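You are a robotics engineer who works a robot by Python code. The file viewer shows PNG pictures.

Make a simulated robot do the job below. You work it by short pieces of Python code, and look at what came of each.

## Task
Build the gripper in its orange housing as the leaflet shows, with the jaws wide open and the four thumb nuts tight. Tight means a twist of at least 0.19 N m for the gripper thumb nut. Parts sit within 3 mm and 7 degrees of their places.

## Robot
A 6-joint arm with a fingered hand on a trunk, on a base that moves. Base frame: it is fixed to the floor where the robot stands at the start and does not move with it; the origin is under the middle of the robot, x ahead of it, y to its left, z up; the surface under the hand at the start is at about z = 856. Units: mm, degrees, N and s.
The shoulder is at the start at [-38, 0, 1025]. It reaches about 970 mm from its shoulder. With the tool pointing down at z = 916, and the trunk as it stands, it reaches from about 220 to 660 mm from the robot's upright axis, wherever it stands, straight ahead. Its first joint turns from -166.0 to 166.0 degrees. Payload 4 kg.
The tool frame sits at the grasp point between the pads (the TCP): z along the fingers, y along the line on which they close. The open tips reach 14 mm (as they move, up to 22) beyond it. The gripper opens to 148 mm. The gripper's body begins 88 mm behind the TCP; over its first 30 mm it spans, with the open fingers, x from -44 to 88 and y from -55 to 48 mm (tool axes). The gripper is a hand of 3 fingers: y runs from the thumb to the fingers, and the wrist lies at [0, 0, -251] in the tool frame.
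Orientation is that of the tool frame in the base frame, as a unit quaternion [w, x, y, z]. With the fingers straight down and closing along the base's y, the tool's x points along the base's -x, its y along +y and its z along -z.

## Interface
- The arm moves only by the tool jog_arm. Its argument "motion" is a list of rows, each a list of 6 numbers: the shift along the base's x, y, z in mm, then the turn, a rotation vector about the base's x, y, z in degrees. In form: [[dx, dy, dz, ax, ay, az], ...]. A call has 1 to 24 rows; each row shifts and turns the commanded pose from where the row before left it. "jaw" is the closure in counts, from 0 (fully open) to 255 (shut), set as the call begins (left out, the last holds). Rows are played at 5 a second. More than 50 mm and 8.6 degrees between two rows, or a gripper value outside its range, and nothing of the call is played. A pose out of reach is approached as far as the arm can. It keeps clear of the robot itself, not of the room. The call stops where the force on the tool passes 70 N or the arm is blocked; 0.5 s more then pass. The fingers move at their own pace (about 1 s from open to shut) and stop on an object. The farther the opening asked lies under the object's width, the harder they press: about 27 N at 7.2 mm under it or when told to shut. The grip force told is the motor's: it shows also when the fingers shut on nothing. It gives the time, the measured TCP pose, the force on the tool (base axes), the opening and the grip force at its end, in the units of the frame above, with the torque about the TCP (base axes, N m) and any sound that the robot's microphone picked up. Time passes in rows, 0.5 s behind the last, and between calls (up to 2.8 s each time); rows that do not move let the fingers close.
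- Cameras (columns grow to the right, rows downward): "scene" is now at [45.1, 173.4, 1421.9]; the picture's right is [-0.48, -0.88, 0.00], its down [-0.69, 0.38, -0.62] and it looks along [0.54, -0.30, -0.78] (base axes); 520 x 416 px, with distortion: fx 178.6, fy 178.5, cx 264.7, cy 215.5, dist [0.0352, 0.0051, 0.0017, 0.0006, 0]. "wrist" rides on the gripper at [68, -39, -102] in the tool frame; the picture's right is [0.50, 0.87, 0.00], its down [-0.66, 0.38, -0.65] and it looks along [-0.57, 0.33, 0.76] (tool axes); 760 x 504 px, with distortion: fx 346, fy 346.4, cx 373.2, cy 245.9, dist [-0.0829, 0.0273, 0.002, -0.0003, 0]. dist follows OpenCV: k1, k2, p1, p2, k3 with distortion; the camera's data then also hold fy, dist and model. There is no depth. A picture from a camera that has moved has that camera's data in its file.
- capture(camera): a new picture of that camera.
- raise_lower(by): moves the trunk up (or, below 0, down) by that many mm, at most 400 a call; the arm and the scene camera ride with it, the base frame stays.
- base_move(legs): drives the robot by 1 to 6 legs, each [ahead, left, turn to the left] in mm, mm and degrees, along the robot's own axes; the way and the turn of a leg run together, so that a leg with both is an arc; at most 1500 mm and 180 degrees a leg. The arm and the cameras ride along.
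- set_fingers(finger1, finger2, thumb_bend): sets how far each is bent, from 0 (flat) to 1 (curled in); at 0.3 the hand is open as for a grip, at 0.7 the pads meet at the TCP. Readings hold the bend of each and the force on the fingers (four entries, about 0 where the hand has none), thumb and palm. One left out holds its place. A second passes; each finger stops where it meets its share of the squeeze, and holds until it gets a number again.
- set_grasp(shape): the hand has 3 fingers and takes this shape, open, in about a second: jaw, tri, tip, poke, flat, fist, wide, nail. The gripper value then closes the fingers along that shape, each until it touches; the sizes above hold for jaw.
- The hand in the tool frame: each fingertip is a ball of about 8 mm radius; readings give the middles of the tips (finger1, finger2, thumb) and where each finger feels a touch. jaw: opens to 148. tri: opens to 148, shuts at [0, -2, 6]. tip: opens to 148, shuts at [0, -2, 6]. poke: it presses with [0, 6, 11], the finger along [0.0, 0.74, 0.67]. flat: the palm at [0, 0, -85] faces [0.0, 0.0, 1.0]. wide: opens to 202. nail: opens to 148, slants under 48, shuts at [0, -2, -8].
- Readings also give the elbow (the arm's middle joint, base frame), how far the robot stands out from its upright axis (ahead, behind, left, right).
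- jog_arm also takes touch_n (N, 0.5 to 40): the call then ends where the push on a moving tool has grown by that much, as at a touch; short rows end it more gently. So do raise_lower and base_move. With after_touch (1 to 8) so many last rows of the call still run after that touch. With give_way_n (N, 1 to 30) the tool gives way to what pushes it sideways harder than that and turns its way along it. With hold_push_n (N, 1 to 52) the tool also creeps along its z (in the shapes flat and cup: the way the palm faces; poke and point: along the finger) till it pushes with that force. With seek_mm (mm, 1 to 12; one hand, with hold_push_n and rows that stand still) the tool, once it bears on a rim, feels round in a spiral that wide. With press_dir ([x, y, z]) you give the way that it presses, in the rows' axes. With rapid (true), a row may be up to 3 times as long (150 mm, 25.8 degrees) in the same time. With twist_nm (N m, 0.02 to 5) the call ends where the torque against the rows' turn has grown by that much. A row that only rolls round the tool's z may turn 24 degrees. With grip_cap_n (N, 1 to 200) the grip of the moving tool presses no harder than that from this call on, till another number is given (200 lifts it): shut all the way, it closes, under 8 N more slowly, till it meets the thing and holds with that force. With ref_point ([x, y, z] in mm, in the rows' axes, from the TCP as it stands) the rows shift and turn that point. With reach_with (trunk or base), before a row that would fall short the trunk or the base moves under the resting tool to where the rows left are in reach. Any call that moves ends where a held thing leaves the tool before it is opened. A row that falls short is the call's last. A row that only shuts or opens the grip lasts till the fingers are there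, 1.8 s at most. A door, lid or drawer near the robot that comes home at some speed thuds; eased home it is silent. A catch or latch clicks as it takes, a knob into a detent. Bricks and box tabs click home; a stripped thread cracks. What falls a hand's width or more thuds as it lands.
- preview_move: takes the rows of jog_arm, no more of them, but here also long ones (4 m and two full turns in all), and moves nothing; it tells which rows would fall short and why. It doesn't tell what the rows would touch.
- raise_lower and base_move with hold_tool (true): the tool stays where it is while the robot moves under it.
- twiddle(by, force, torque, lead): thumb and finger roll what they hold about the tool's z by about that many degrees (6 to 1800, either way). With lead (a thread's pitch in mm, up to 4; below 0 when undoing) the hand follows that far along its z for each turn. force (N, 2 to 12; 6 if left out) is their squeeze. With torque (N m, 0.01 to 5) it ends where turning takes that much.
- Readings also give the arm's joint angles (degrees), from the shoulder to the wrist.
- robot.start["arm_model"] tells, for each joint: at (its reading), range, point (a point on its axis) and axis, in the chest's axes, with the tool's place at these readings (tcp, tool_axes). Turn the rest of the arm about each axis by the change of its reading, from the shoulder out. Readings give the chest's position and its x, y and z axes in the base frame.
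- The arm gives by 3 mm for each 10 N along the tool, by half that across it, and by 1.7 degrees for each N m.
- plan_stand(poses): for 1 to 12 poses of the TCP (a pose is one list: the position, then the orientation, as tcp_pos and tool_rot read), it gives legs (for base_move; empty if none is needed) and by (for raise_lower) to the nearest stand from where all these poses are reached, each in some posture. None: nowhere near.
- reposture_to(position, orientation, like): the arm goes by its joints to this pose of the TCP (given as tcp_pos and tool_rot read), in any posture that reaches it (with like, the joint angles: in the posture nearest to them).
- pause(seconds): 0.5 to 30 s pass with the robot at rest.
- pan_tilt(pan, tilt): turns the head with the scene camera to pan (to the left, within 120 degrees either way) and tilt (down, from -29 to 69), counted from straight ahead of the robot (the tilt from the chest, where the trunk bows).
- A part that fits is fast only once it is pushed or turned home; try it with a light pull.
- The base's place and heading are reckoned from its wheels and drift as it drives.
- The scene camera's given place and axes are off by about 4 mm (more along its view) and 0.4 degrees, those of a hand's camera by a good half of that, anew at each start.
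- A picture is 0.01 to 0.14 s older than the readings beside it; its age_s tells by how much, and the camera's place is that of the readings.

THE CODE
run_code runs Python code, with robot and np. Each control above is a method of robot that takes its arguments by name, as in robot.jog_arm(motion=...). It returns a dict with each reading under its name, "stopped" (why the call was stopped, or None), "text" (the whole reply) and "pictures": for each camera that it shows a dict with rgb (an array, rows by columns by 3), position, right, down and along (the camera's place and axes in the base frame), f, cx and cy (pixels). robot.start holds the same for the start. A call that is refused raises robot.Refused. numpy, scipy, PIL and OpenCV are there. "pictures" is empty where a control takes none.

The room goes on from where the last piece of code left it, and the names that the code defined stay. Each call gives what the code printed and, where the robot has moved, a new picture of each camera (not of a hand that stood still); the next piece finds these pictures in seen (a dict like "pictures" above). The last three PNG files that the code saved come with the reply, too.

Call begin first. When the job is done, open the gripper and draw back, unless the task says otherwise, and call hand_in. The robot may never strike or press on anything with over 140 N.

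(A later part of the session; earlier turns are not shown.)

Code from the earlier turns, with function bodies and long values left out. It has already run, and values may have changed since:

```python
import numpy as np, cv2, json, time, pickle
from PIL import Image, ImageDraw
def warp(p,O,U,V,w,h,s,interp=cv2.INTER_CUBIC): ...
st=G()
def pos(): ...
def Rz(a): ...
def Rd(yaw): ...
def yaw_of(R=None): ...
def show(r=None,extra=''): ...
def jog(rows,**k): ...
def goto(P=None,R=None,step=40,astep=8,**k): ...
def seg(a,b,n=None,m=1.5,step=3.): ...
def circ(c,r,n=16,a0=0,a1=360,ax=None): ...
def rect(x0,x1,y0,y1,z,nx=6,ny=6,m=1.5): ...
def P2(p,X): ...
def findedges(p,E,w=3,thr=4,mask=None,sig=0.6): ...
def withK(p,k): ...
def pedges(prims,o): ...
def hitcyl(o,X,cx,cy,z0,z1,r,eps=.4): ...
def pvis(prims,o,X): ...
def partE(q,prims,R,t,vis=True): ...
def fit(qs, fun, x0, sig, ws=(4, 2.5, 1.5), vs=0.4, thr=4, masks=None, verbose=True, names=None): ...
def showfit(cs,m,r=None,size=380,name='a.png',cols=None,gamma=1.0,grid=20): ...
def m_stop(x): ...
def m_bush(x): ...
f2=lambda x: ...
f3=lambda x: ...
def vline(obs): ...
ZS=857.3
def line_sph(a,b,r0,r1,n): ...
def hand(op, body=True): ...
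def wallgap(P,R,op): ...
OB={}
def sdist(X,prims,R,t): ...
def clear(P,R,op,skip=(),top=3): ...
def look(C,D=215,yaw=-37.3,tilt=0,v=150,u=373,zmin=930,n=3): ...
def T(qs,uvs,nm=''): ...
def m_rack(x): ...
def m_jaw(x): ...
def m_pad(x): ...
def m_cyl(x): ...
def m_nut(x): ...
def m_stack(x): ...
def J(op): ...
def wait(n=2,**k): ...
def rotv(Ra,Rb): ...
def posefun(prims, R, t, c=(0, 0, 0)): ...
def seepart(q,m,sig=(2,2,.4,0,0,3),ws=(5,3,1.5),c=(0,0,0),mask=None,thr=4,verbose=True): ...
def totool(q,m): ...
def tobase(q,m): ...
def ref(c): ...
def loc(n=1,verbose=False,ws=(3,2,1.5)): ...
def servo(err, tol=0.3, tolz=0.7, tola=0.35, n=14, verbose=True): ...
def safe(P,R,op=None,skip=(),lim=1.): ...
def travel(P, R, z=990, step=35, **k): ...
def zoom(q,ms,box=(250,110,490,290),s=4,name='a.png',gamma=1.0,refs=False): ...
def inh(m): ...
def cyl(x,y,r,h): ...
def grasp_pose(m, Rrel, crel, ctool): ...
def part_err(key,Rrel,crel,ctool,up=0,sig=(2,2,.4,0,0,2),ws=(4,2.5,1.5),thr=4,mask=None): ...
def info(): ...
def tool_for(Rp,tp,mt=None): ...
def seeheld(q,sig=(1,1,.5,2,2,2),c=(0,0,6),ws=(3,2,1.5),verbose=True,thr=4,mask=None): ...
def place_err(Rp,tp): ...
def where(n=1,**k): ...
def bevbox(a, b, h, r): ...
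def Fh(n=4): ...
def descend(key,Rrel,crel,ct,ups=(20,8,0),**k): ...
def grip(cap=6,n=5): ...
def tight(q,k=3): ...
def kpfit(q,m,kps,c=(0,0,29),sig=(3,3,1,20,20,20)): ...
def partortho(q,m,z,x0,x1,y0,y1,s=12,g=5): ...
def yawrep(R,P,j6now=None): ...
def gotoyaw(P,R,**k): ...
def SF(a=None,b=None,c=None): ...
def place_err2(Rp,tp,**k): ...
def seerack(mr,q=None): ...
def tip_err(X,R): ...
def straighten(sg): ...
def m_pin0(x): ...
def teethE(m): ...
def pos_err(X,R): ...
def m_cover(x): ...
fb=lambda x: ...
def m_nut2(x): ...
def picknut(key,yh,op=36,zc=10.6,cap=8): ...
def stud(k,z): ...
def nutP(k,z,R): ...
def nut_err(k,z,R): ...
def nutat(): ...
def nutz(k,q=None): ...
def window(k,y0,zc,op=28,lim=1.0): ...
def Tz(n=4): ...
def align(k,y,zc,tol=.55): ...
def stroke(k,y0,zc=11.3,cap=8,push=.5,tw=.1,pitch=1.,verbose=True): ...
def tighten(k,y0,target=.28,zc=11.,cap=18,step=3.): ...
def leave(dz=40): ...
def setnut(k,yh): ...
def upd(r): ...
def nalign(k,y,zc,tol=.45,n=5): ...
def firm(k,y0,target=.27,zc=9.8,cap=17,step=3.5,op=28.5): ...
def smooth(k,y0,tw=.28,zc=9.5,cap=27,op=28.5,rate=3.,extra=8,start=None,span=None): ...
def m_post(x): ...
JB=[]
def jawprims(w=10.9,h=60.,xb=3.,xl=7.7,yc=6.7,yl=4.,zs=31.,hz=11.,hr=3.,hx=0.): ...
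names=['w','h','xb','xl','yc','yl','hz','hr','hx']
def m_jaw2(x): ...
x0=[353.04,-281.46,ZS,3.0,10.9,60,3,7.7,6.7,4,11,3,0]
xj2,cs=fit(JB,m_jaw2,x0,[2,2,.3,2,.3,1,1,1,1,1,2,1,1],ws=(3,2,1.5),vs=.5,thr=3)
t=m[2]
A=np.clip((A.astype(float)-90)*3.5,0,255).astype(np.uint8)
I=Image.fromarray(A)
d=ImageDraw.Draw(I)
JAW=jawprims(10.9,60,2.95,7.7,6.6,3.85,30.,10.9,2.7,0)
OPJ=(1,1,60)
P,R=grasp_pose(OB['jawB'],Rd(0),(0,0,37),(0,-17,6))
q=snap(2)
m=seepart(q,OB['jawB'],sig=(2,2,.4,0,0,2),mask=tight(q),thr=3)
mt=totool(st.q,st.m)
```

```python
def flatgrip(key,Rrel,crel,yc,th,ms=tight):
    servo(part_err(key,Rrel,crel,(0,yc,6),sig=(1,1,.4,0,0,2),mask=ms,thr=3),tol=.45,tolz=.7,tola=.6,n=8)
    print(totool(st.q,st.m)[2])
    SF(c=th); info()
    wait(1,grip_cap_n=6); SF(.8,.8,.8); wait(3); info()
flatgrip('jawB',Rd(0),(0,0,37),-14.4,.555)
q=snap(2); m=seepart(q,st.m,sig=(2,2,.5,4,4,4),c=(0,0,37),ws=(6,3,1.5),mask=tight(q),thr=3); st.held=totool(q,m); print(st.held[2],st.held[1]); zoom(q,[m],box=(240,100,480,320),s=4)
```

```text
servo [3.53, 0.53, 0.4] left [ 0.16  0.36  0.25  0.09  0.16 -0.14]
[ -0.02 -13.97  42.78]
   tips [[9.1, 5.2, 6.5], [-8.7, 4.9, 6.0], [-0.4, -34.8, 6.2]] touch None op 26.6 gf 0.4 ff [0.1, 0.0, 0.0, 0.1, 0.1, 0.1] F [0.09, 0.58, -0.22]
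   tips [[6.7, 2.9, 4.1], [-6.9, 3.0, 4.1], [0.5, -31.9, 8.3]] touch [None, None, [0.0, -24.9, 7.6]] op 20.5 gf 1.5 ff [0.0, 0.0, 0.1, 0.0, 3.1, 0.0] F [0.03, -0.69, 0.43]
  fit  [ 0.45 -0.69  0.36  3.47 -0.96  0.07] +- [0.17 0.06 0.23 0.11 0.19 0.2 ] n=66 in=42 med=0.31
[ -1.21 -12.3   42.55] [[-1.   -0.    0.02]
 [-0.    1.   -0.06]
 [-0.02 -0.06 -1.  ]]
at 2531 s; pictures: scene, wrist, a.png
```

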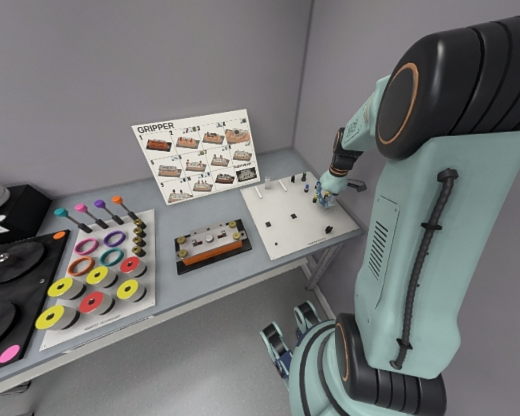

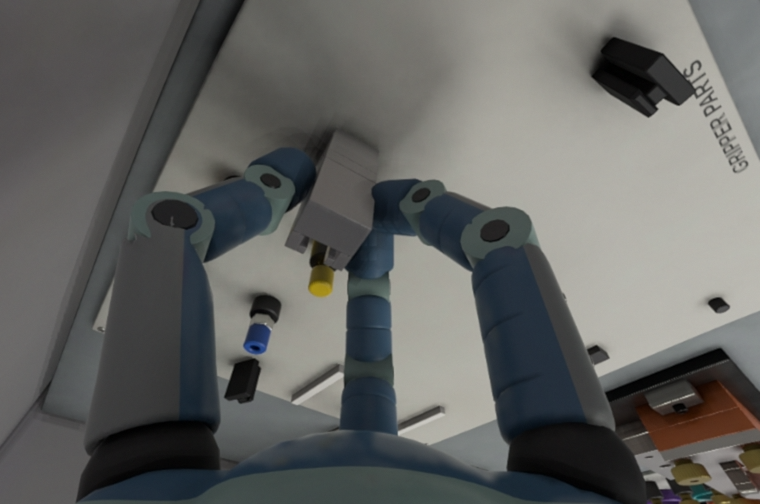

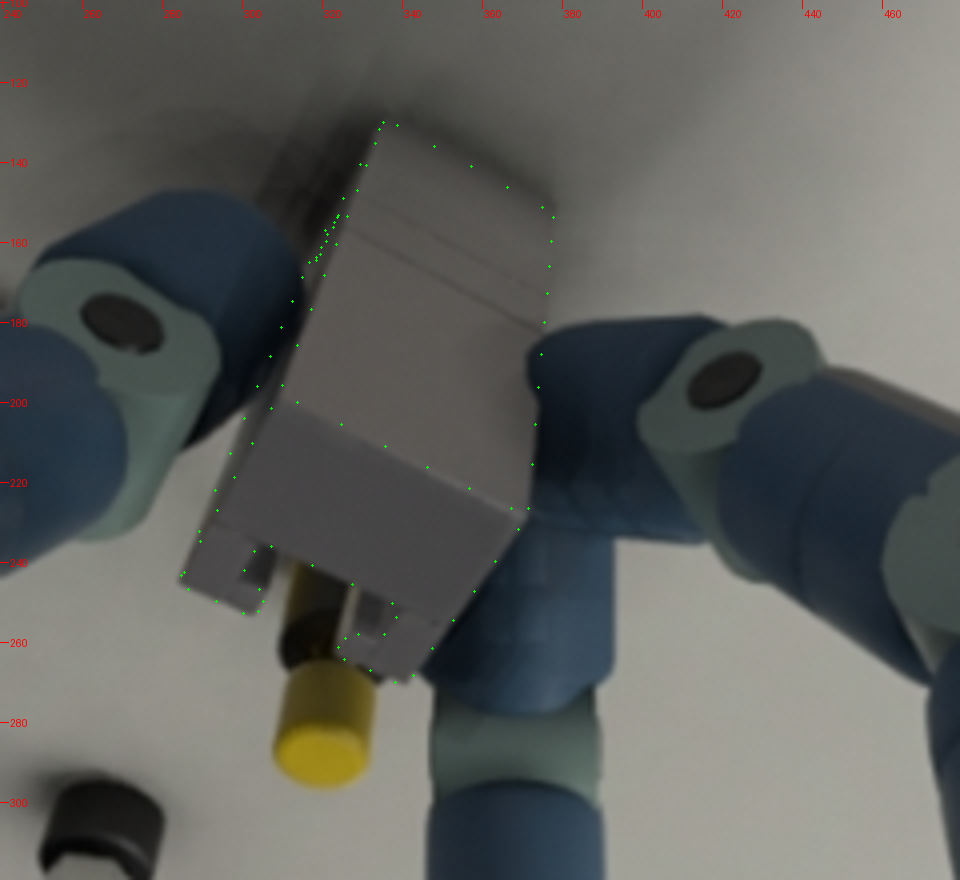

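```python
OB.pop('jawB')
r=jog([[0,0,2]]*2); wait(1,grip_cap_n=14); SF(.9,.9,.9); wait(3); info()
r=jog([[0,0,5]]*8); show(); info()
def seejaw(q,big=False):
    return seeheld(q,sig=(2,2,1,4,4,4) if big else (1,1,.4,2,2,2),c=(0,0,37),ws=(7,4,2,1.5) if big else (3,2,1.5),mask=tight(q),thr=3)
q=snap(3); m=seejaw(q,True); m=seejaw(q); print(st.held[2],st.held[1]); zoom(q,[m],box=(240,100,480,320),s=4)
```

```text
tips [[5.6, 2.7, 2.8], [-6.9, 3.0, 4.1], [0.0, -30.7, 10.4]] touch [None, None, [0.7, -24.7, 9.3]] op 19.5 gf 3.2 ff [0.1, 0.0, 0.1, 0.0, 6.4, 0.0] F [0.08, 0.11, -0.76]
 t=2536 P [352.4, -267.3, 942.9] yaw 2.6 z [0.002, -0.004, -1.0] F [0.7, 0.1, -0.5] T [-0.01, -0.04, -0.01] op 19.5 gf 3.1 ff [0.0, 0.0, 0.1, 0.0, 6.4, 0.0]  
   tips [[5.6, 2.7, 2.8], [-6.9, 3.0, 4.1], [0.0, -30.7, 10.4]] touch [None, None, [0.2, -25.5, 9.1]] op 19.5 gf 3.1 ff [0.0, 0.0, 0.1, 0.0, 6.4, 0.0] F [0.7, 0.1, -0.5]
  fit  [-0.13  1.04 -0.93  1.83  1.41 -3.54] +- [0.2  0.09 0.31 0.18 0.16 0.44] n=38 in=26 med=0.29
  fit  [ 0.02  0.03 -0.04  0.06 -0.04  0.18] +- [0.17 0.09 0.25 0.17 0.15 0.41] n=39 in=28 med=0.23
[-0.49 -9.99 43.42] [[-1.   -0.06 -0.  ]
 [-0.06  0.99 -0.1 ]
 [ 0.01 -0.1  -1.  ]]
at 2536 s; pictures: scene, wrist, a.png
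```

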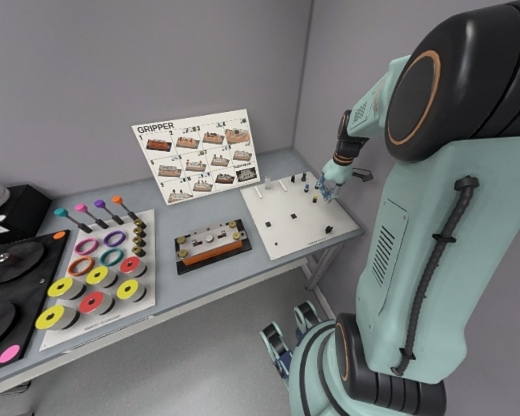

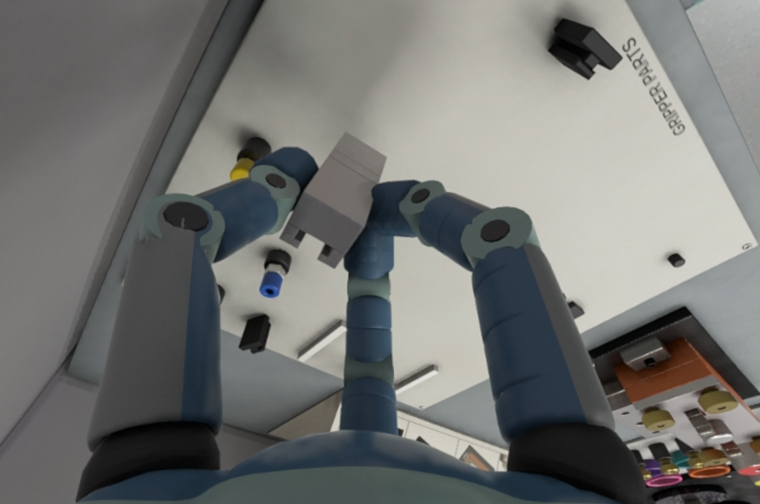

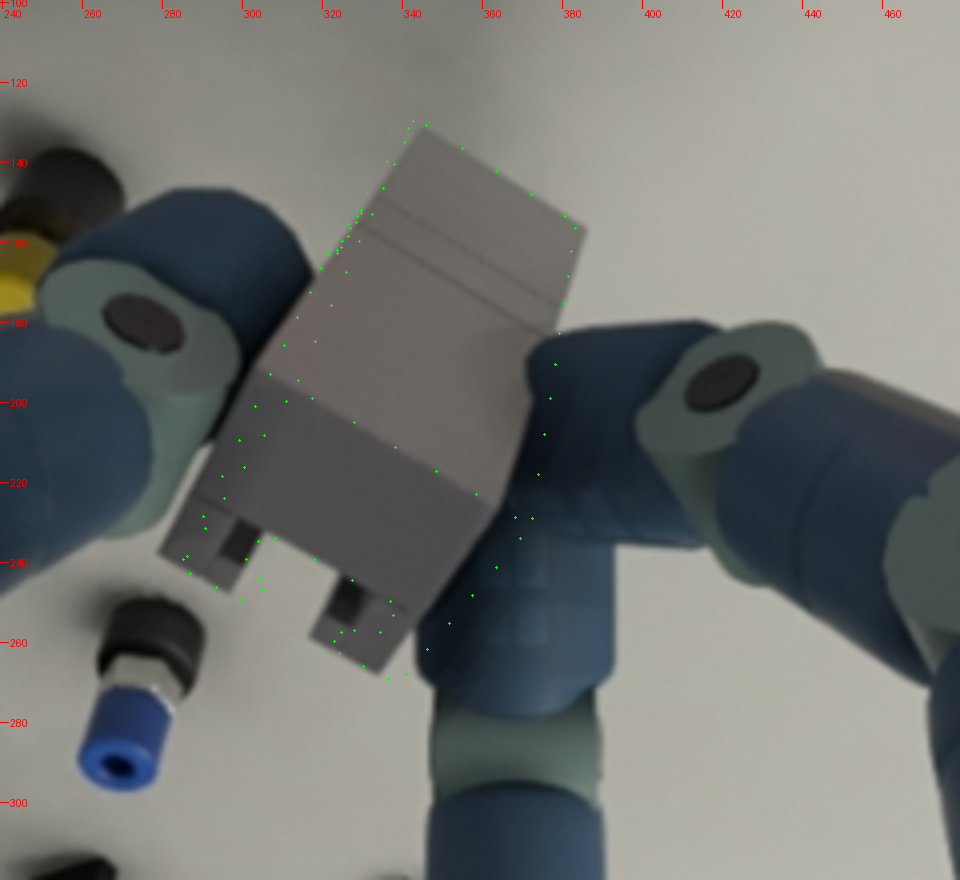

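```python
w=10.9
mk=kpfit(q,m,[((-w,-w,0),(345,131)),((-w,w,0),(386,157)),((-w,-w,60),(303,191)),((-w,w,60),(364,227)),((w,-w,60),(279,238)),((w,w,60),(334,268))],c=(0,0,37))
st.held=totool(q,mk); m=seejaw(q); print(st.held[2],st.held[1]); zoom(q,[m],box=(240,100,480,320),s=4,name='b.png')
low=min((m[1]@np.array([a*w,b*w,0])+m[2])[2] for a in (1,-1) for b in (1,-1))-ZS; print('low',low)
goto(pos()-[0,0,low-2.5],None,step=6)
SF(.72,.72,.66); wait(2); info()
q=snap(2); Image.fromarray(q['rgb']).save('c.png'); m=seejaw(q,True); m=seejaw(q); print(st.held[2],st.held[1]); zoom(q,[m],box=(240,100,480,320),s=4)
```

```text
kp [ 0.14 -1.03 -0.18  4.36 -0.35  3.  ] err 0.8
  fit  [-0.33 -0.07  0.35  0.1  -0.07  0.14] +- [0.13 0.06 0.19 0.12 0.12 0.24] n=61 in=53 med=0.17
[-0.38 -8.24 42.86] [[-1.   -0.01  0.  ]
 [-0.01  0.98 -0.17]
 [-0.   -0.17 -0.98]]
low 41.279390500414706
   tips [[6.7, 6.4, 5.4], [-6.8, 6.9, 6.4], [-0.1, -25.4, 7.7]] touch [[4.1, 3.6, 6.0], [-4.9, 2.8, 5.7], [-0.2, -20.0, 7.7]] op 18.6 gf 15.8 ff [9.5, 9.3, 0.0, 0.0, 13.4, 0.0] F [0.2, -0.29, 0.26]
  fit  [ 0.27  1.11 -1.02  0.63 -0.43  1.65] +- [0.27 0.14 0.41 0.4  0.19 0.88] n=25 in=14 med=0.33
  fit  [ 0.04 -0.11 -0.12 -0.19 -0.09  0.39] +- [0.19 0.1  0.31 0.42 0.17 0.95] n=25 in=15 med=0.29
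[-0.85 -6.99 43.96] [[-1.    0.03  0.01]
 [ 0.03  0.98 -0.18]
 [-0.01 -0.18 -0.98]]
at 2539 s; pictures: scene, wrist, b.png, c.png, a.png
```

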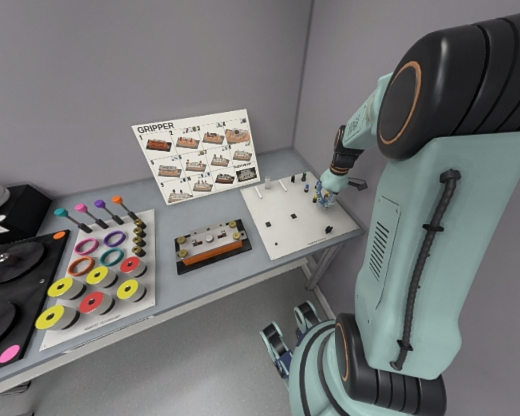

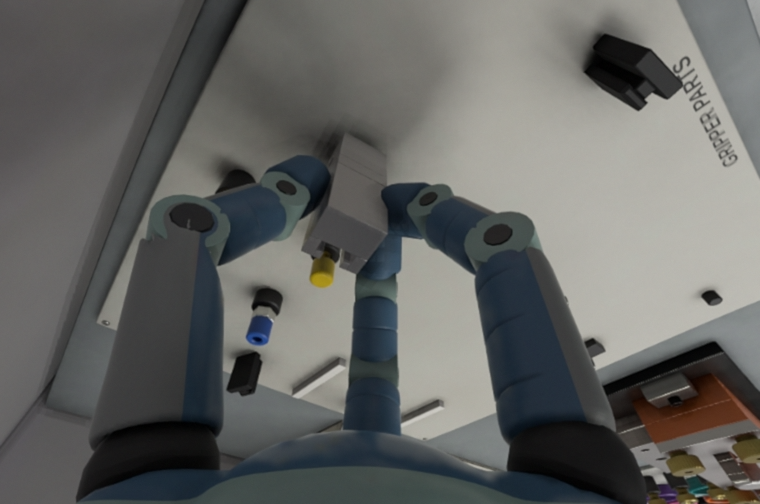

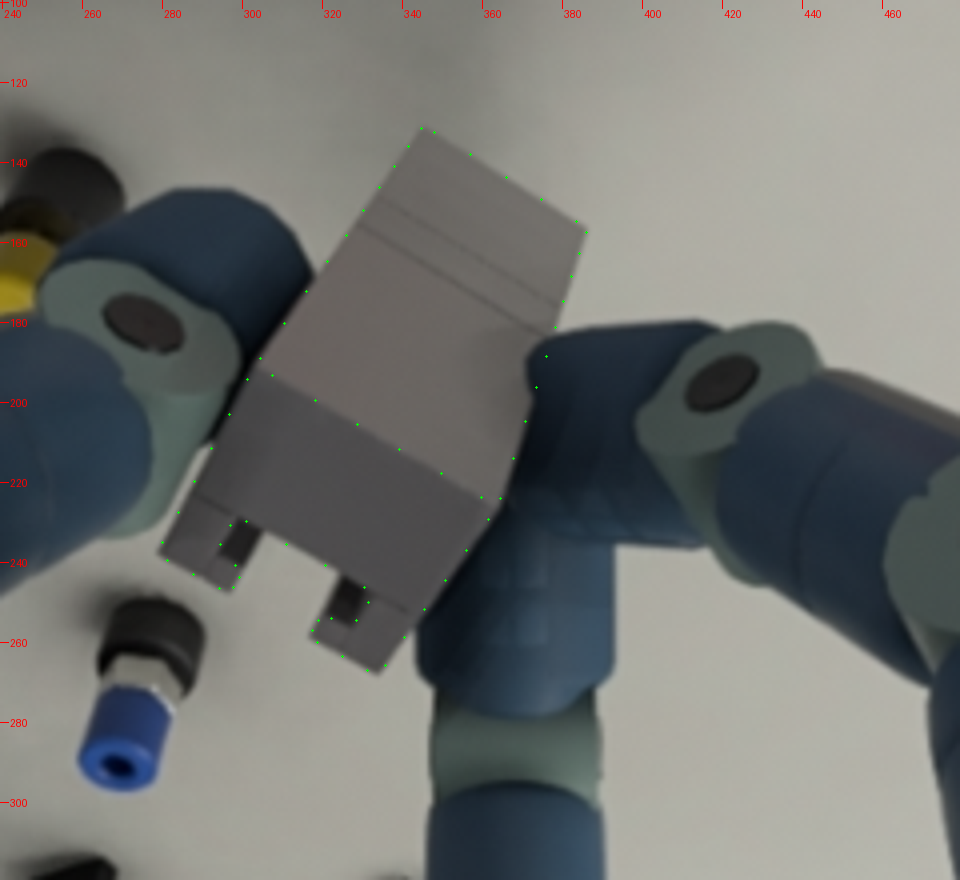

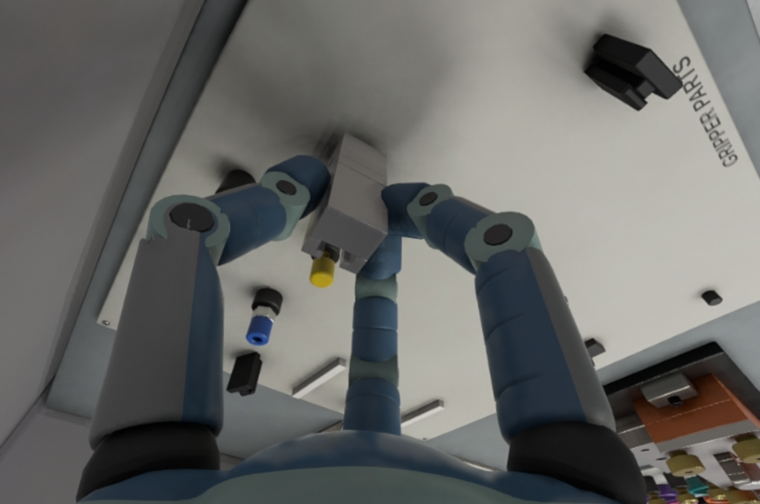

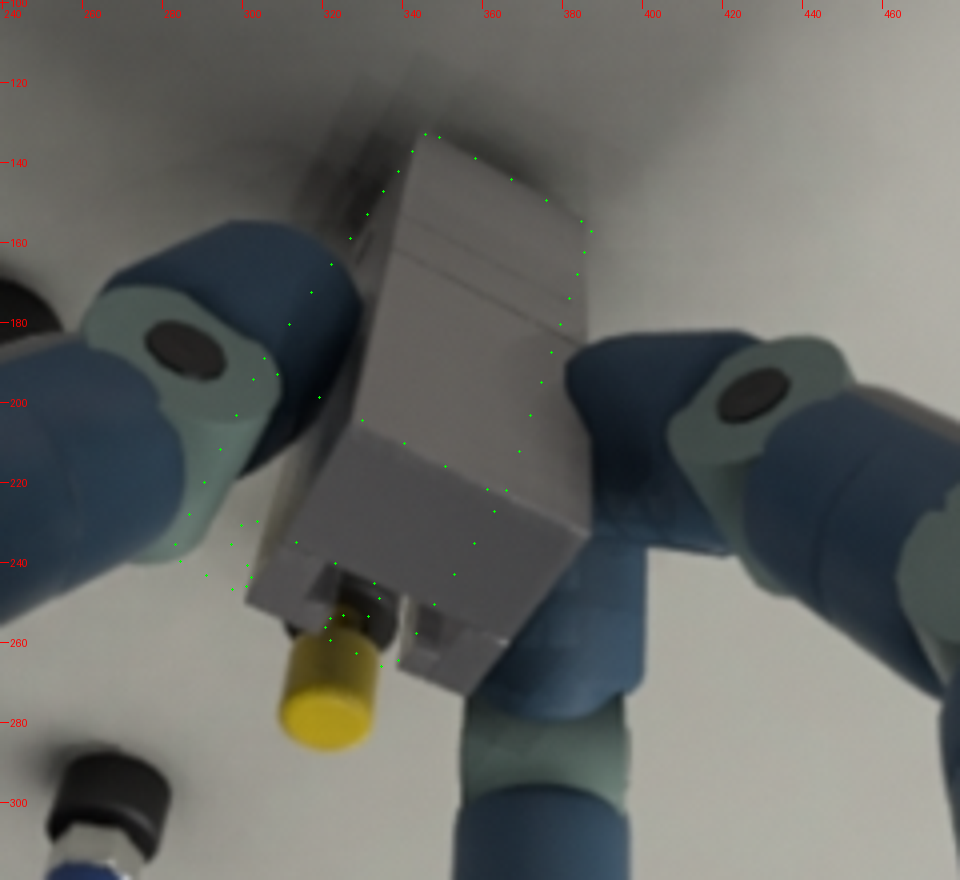

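```python
mk=kpfit(q,m,[((-w,-w,0),(344.5,133)),((-w,w,0),(385.5,155)),((-w,-w,60),(328,205)),((-w,w,60),(387,233)),((w,-w,60),(301,250)),((w,w,60),(356,274))],c=(0,0,37))
st.held=totool(q,mk); m=seejaw(q); print(st.held[2],st.held[1])
r=jog([[0,0,10]]*7); info()
p=pos(); goto([p[0]+5,p[1]+60,1000],None,step=20)
RJL=RH@Rz(-90); tJL=h2b([0.5,47.2,7.7])
P,R=tool_for(RJL,tJL+[0,0,36]); print(b2h(P),yaw_of(R),R[:,2],clear(P,R,(1,1,36)))
travel(P,R,z=1000); info()
q=loc(3,verbose=True); m=seejaw(q); print(inh(m),st.held[2]); 
mp=seepart(q,m_post([.5,47.2,27.4]),sig=(1,1,.2,0,0,1),mask=tight(q),ws=(3,2,1.5)); print(inh(mp))
zoom(q,[m,mp],box=(240,60,480,320),s=4,refs=True)
```

```text
kp [ 0.11  4.52  0.08 -8.65 -0.58 -2.05] err 0.6
  fit  [-0.46 -0.24  0.58  0.03  0.42  0.25] +- [0.13 0.06 0.2  0.09 0.12 0.19] n=71 in=53 med=0.24
[-0.68 -8.23 43.88] [[-1.    0.    0.  ]
 [ 0.    1.   -0.03]
 [-0.   -0.03 -1.  ]]
   tips [[6.7, 6.4, 5.4], [-6.8, 6.9, 6.4], [-0.1, -25.4, 7.7]] touch [[3.9, 3.2, 6.2], [-4.5, 3.1, 5.9], [0.1, -19.8, 8.0]] op 18.6 gf 16.0 ff [9.4, 9.2, 0.0, 0.0, 13.6, 0.1] F [1.0, -0.7, -0.1]
[10.07 47.66 87.31] -97.36059898926717 [-0.03  0.01 -1.  ] [('rackL', 46.8), ('nFL', 53.4), ('nNL', 56.5)]
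   tips [[6.7, 6.4, 5.4], [-6.4, 7.1, 6.7], [-0.1, -25.4, 7.7]] touch [[4.0, 2.9, 6.4], [-5.1, 3.1, 6.1], [-0.3, -19.9, 8.0]] op 18.2 gf 16.6 ff [9.2, 9.1, 0.1, 0.0, 13.5, 0.0] F [0.52, -0.27, -0.55]
  loc n=128 in=102 med=0.23 d [-0.03  0.04  0.02  0.8   0.27 -0.67] P_h [11.15 47.7  85.52] yaw_h -90.03 z [-0.0273, 0.0085, -0.9996]
  fit  [-0.32  0.44  0.56 -0.45  0.74 -0.24] +- [0.04 0.15 0.22 0.13 0.09 0.21] n=60 in=47 med=0.24
h [ 0.88 47.29 42.46] yaw -90.25 tilt [0.54 0.54] [-0.63 -9.06 43.34]
  fit  [-0.15  0.57  0.    0.    0.   -0.24] +- [0.12 0.14 0.2  0.   0.   0.82] n=11 in=7 med=0.11
h [ 0.27 47.75  0.  ] yaw -0.24 tilt [0. 0.]
at 2546 s; pictures: scene, wrist, a.png
```

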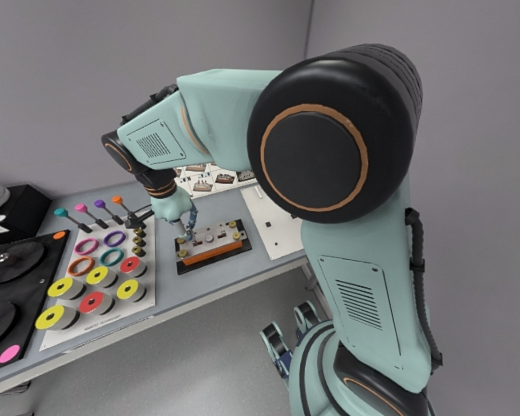

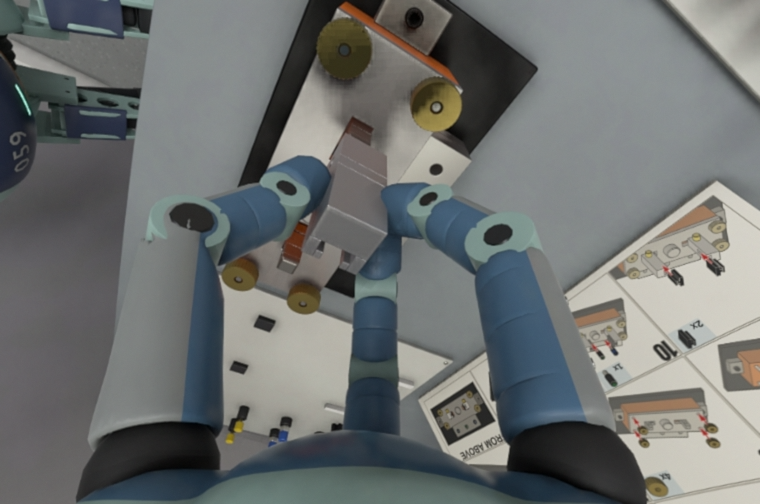

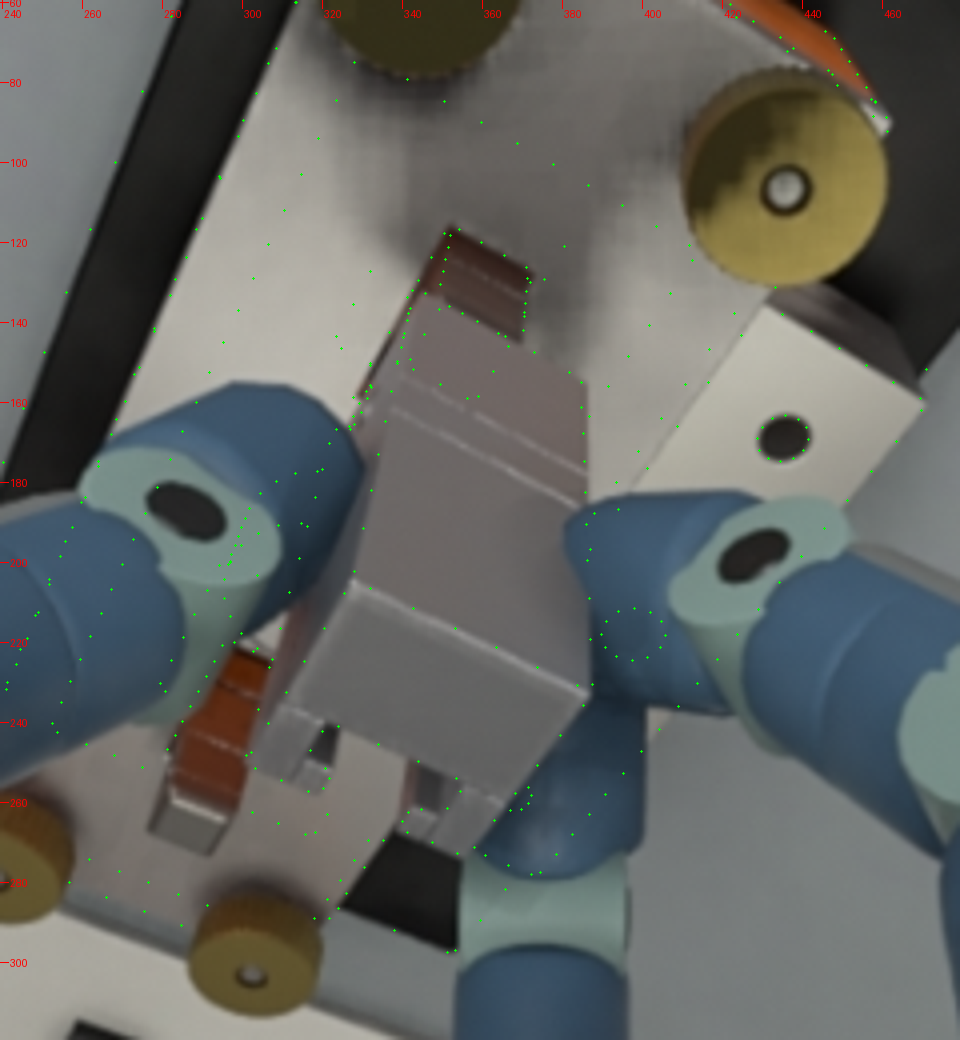

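```python
src='''
def heldat(see=None):
    q=loc(); st.q=q; m=see(q) if see else tobase(q,st.held); st.m=m; return m
def lower(zend,dz=1.5,fz=2.5,fl=3.,see=None,n=30,every=1):
    F0=Fh(4)
    for i in range(n):
        z=b2h(st.m[2])[2]
        if z<zend+.3: break
        r=jog([[0,0,-min(dz,z-zend+.3)]]+[[0]*6]); F=Fh(2)-F0; m=heldat(see)
        if i%every==0 or F[2]>fz: print('  ',i,F,inh(m),r['stopped'] or '')
        if F[2]>fz or np.hypot(*F[:2])>fl or r['stopped']: return False
    return True
def seejawq(q):
    return seeheld(q,sig=(.7,.7,.3,1.5,1.5,1.5),c=(0,0,37),ws=(3,2,1.5),mask=tight(q),thr=3,verbose=False)
'''
open('lib22.py','w').write(src); exec(src)
tJL=h2b([0.55,47.35,7.7])
servo(place_err(RJL,tJL+[0,0,23.5]),tol=.28,tolz=.8,tola=.4)
m=heldat(seejawq); print(inh(m))
ok=lower(7.0,dz=1.6,see=seejawq); info(); zoom(st.q,[st.m],box=(240,60,480,320),s=4)
```

```text
servo [0.76, 0.95, 0.83, 0.82, 0.8, 0.91, 1.12, 0.27] left [ 0.25  0.1   0.67 -0.11  0.26  0.23]
h [ 0.55 47.45 30.81] yaw -90.57 tilt [-0.39 -0.03]
   0 [-0.    0.03  0.27] h [ 0.62 47.71 29.9 ] yaw -90.54 tilt [-0.4  -0.02] 
   1 [-0.18 -0.22  0.54] h [ 0.28 47.35 27.97] yaw -90.41 tilt [-0.07  0.41] 
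   2 [ 0.09 -0.46  0.01] h [ 0.22 47.35 26.4 ] yaw -90.43 tilt [-0.02  0.58] 
   3 [-0.25 -0.5   0.33] h [ 1.14 47.38 25.33] yaw -89.93 tilt [ 0.99 -0.15] 
   4 [-0.45 -0.28 -0.1 ] h [ 1.08 47.37 23.29] yaw -89.97 tilt [ 1.05 -0.25] 
   5 [0.13 0.2  0.57] h [ 0.69 47.61 21.73] yaw -87.60 tilt [ 0.83 -1.44] 
   6 [ 0.18 -0.1   0.84] h [ 0.5  47.63 20.55] yaw -87.25 tilt [ 0.88 -1.65] 
   7 [ 1.32 -0.59  2.87] h [ 0.6  47.6  19.33] yaw -86.45 tilt [ 0.01 -1.27] 
   tips [[6.7, 6.4, 5.4], [-5.1, 8.2, 4.6], [0.2, -19.4, 6.4]] touch [[6.2, 4.7, 11.4], [-5.6, 4.3, 11.7], [0.1, -18.6, 5.9]] op 13.2 gf 13.8 ff [7.3, 8.1, 0.1, 0.1, 11.6, 0.0] F [1.36, -0.79, 2.14]
at 2559 s; pictures: scene, wrist, a.png
```

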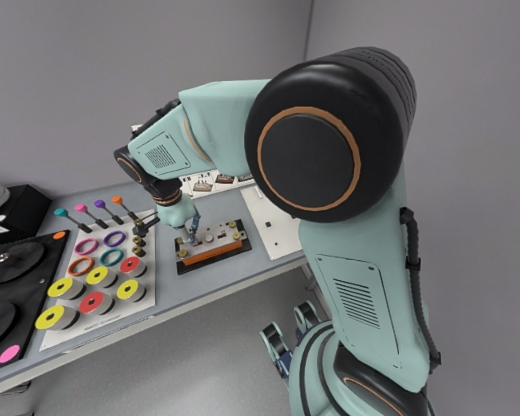

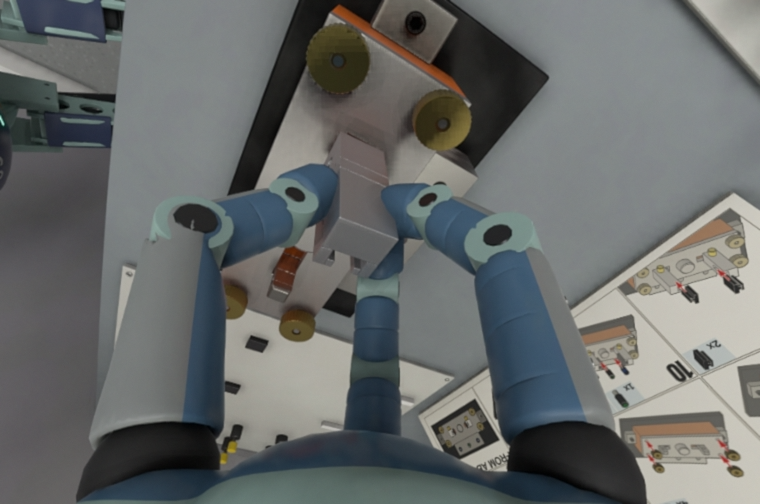

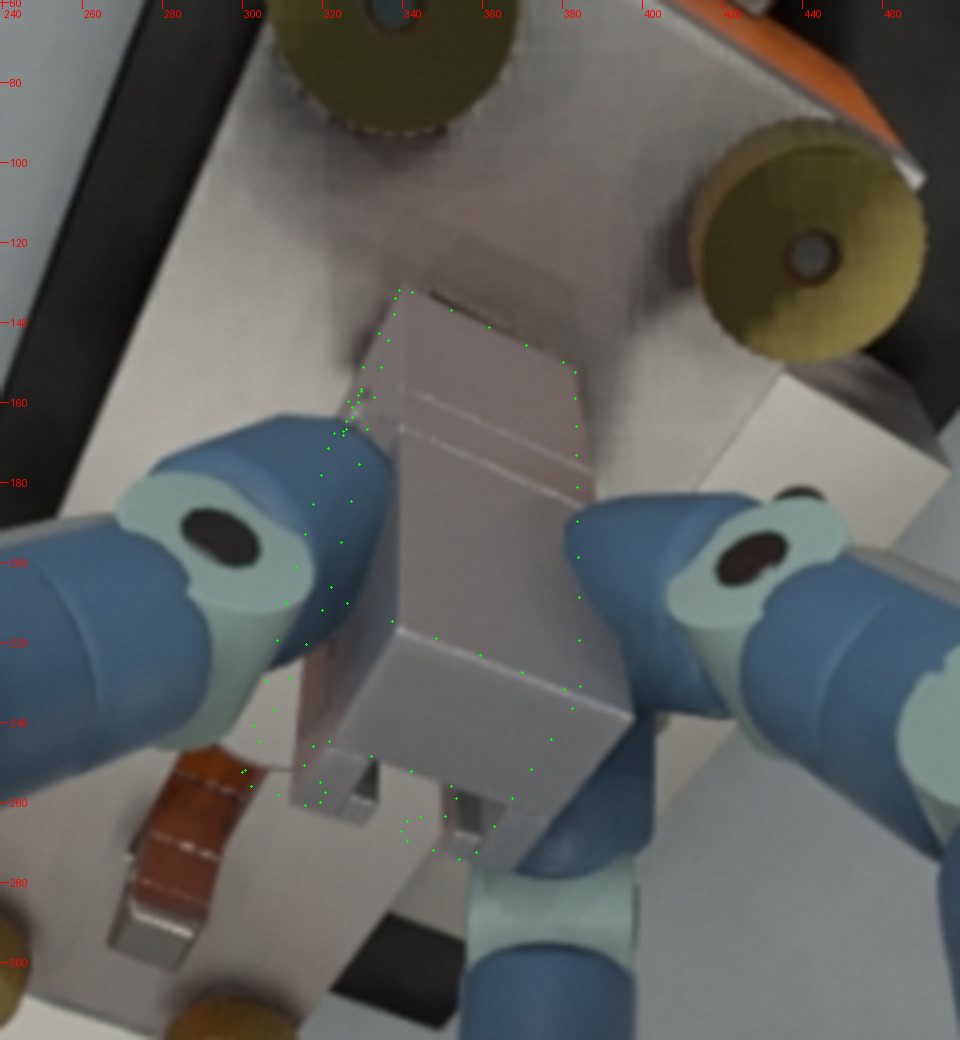

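```python
q=loc(3); 
mk=kpfit(q,st.m,[((-w,-w,0),(340,131.5)),((-w,w,0),(382.5,151)),((-w,-w,60),(339,217)),((-w,w,60),(398,238.5)),((w,-w,60),(312.5,260.5)),((w,w,60),(368,278.5))],c=(0,0,37))
print(inh(mk)); st.held=totool(q,mk); m=seejaw(q); print(inh(m),st.held[2],st.held[1]); zoom(q,[m],box=(240,60,480,320),s=4)
```

```text
kp [ 3.04 -0.52 -0.33  0.67  5.49 -2.1 ] err 0.7
h [ 0.15 47.52 19.17] yaw -88.62 tilt [ 5.48 -1.34]
  fit  [-0.15  0.27  0.22 -0.3  -0.16 -0.56] +- [0.05 0.14 0.21 0.12 0.09 0.19] n=58 in=51 med=0.18
h [ 0.11 47.63 19.38] yaw -89.19 tilt [ 5.27 -1.12] [ -0.1  -10.28  42.39] [[-1.    0.01 -0.  ]
 [ 0.01  1.    0.08]
 [ 0.    0.08 -1.  ]]
at 2559 s; pictures: a.png
```

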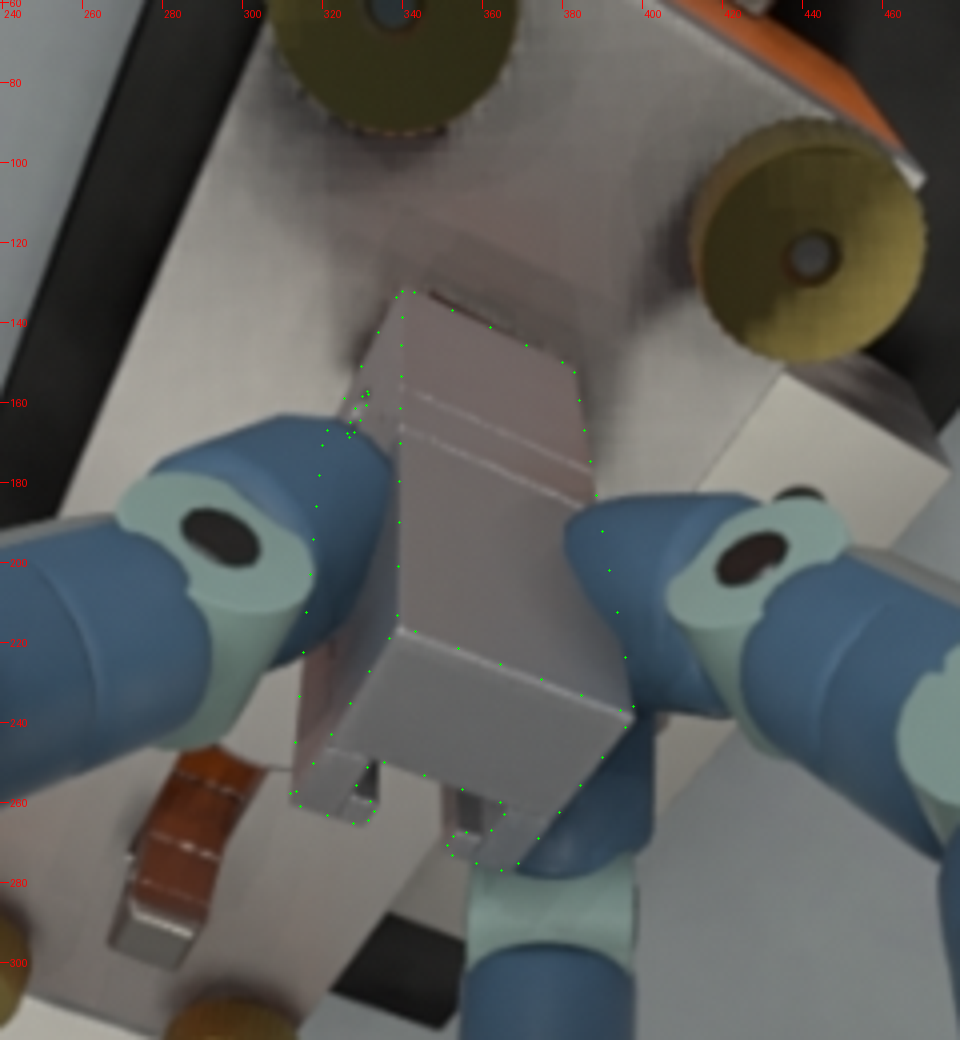

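```python
def upright(m,h=37,g=1.):
    t=RH.T@m[1][:,2]; return RH@np.array([-t[0]*h*g,-t[1]*h*g,0])
def track(q):
    return seeheld(q,sig=(1.5,1.5,.5,3,3,2),c=(0,0,10),ws=(6,3,1.5),mask=tight(q),thr=3,verbose=False)
for i in range(4):
    d=upright(m,g=.6); r=jog([list(d)]+[[0]*6]); F=Fh(2); m=heldat(track); print(d,F,inh(m),st.r['opening'])
    if np.degrees(np.hypot(*m[1][:2,2]))<1.2: break
info(); zoom(st.q,[m],box=(240,60,480,320),s=4)
```

```text
[-1.97  0.69  0.  ] [ 3.34 -0.37  0.4 ] h [-0.52 47.57 19.52] yaw -89.60 tilt [ 4.11 -1.4 ] 13.4
[-1.51  0.74  0.  ] [ 3.22 -0.28  0.01] h [-0.53 47.72 18.92] yaw -89.67 tilt [ 4.05 -0.05] 12.7
[-1.56  0.22  0.  ] [ 4.72 -0.19  1.05] h [-0.79 47.73 19.18] yaw -89.62 tilt [ 3.42 -0.02] 13.0
[-1.31  0.18  0.  ] [ 4.93 -0.    0.31] h [-0.88 47.67 18.69] yaw -89.55 tilt [ 1.9  -0.25] 13.1
   tips [[6.3, 11.3, 6.8], [-6.3, 11.4, 6.1], [0.6, -17.0, 4.6]] touch [[4.9, 6.9, 12.7], [-6.0, 6.1, 14.6], [-0.3, -14.8, 5.3]] op 13.1 gf 14.0 ff [9.6, 9.1, 0.0, 0.1, 9.8, 0.0] F [4.89, -0.63, 0.31]
at 2564 s; pictures: scene, wrist, a.png
```

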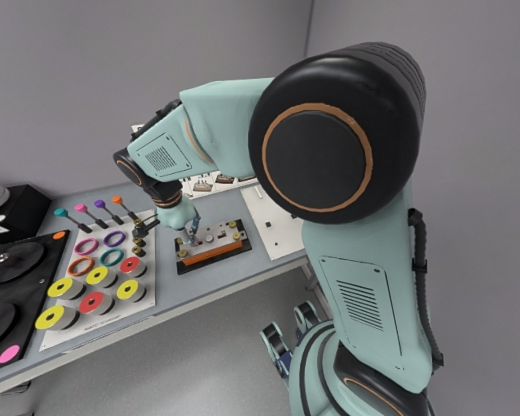

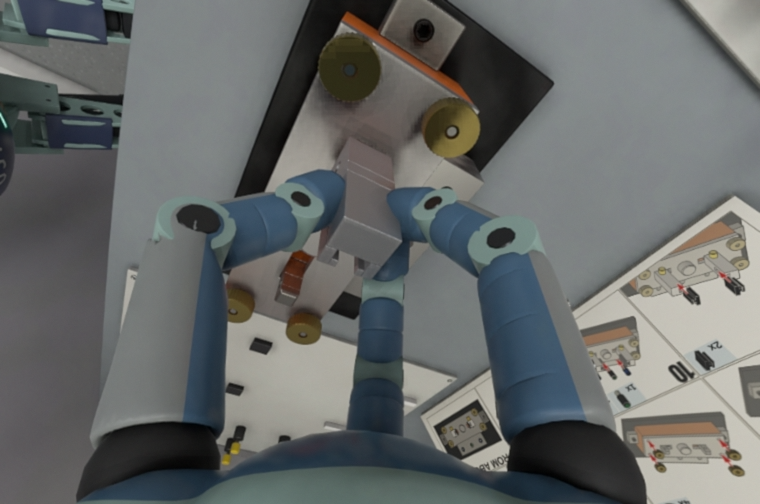

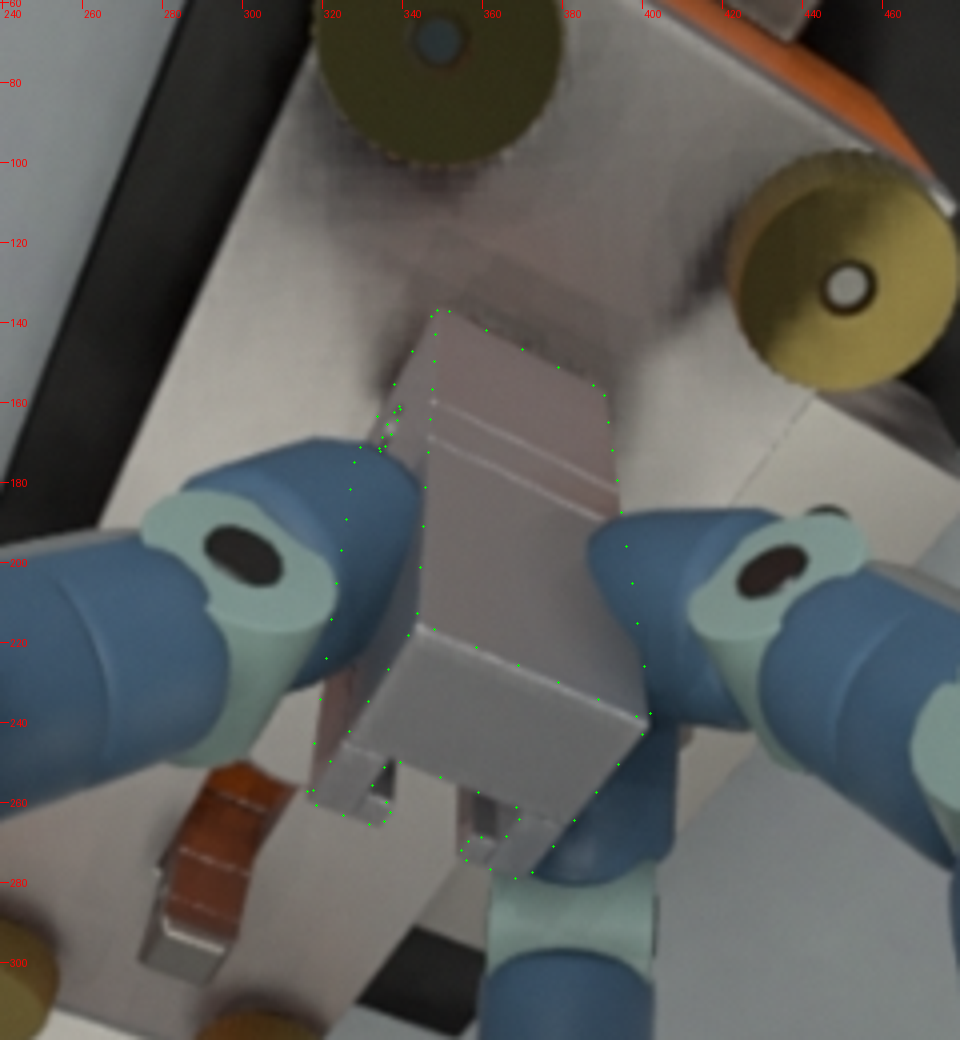

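```python
r=jog([list(RH@[1.5,0,0])]*2); print(Fh(2))
wait(4,jaw=J(52)); info(); st.held=None
q=loc(3); st.q=q; Image.fromarray(q['rgb']).save('b.png')
def bestfit(q,ms,**k):
    best=None
    for m0 in ms:
        m=seepart(q,m0,verbose=False,**k); E,v=partE(q,*m); pt,n,ok,b=findedges(q,E,w=1.5,thr=3,mask=k.get('mask')); ok&=v
        e=np.abs(((P2(q,E[:,:3])-pt)*n).sum(1)); s=int((ok&(e<.5)).sum())
        if best is None or s>best[0]: best=(s,m,int(v.sum()))
    print('  best',best[0],'of',best[2]); return best[1]
m=bestfit(q,[(JAW,RJL,tJL+[0,0,dz]) for dz in (0,4,8,11)],sig=(1,1,2,2,2,1),c=(0,0,10),ws=(5,3,1.5),mask=tight(q),thr=3); print(inh(m))
zoom(q,[m],box=(240,60,480,320),s=4)
```

```text
[ 1.54  0.19 -0.25]
   tips [[30.7, 18.1, 6.0], [-29.1, 17.2, 6.2], [0.1, -33.8, 5.6]] touch None op 52.5 gf 0.1 ff [0.0, 0.0, 0.1, 0.0, 0.1, 0.1] F [0.27, -0.21, 0.16]
  best 53 of 88
h [ 0.19 46.93  8.59] yaw -89.54 tilt [-0.14  0.76]
at 2567 s; pictures: scene, wrist, b.png, a.png
```

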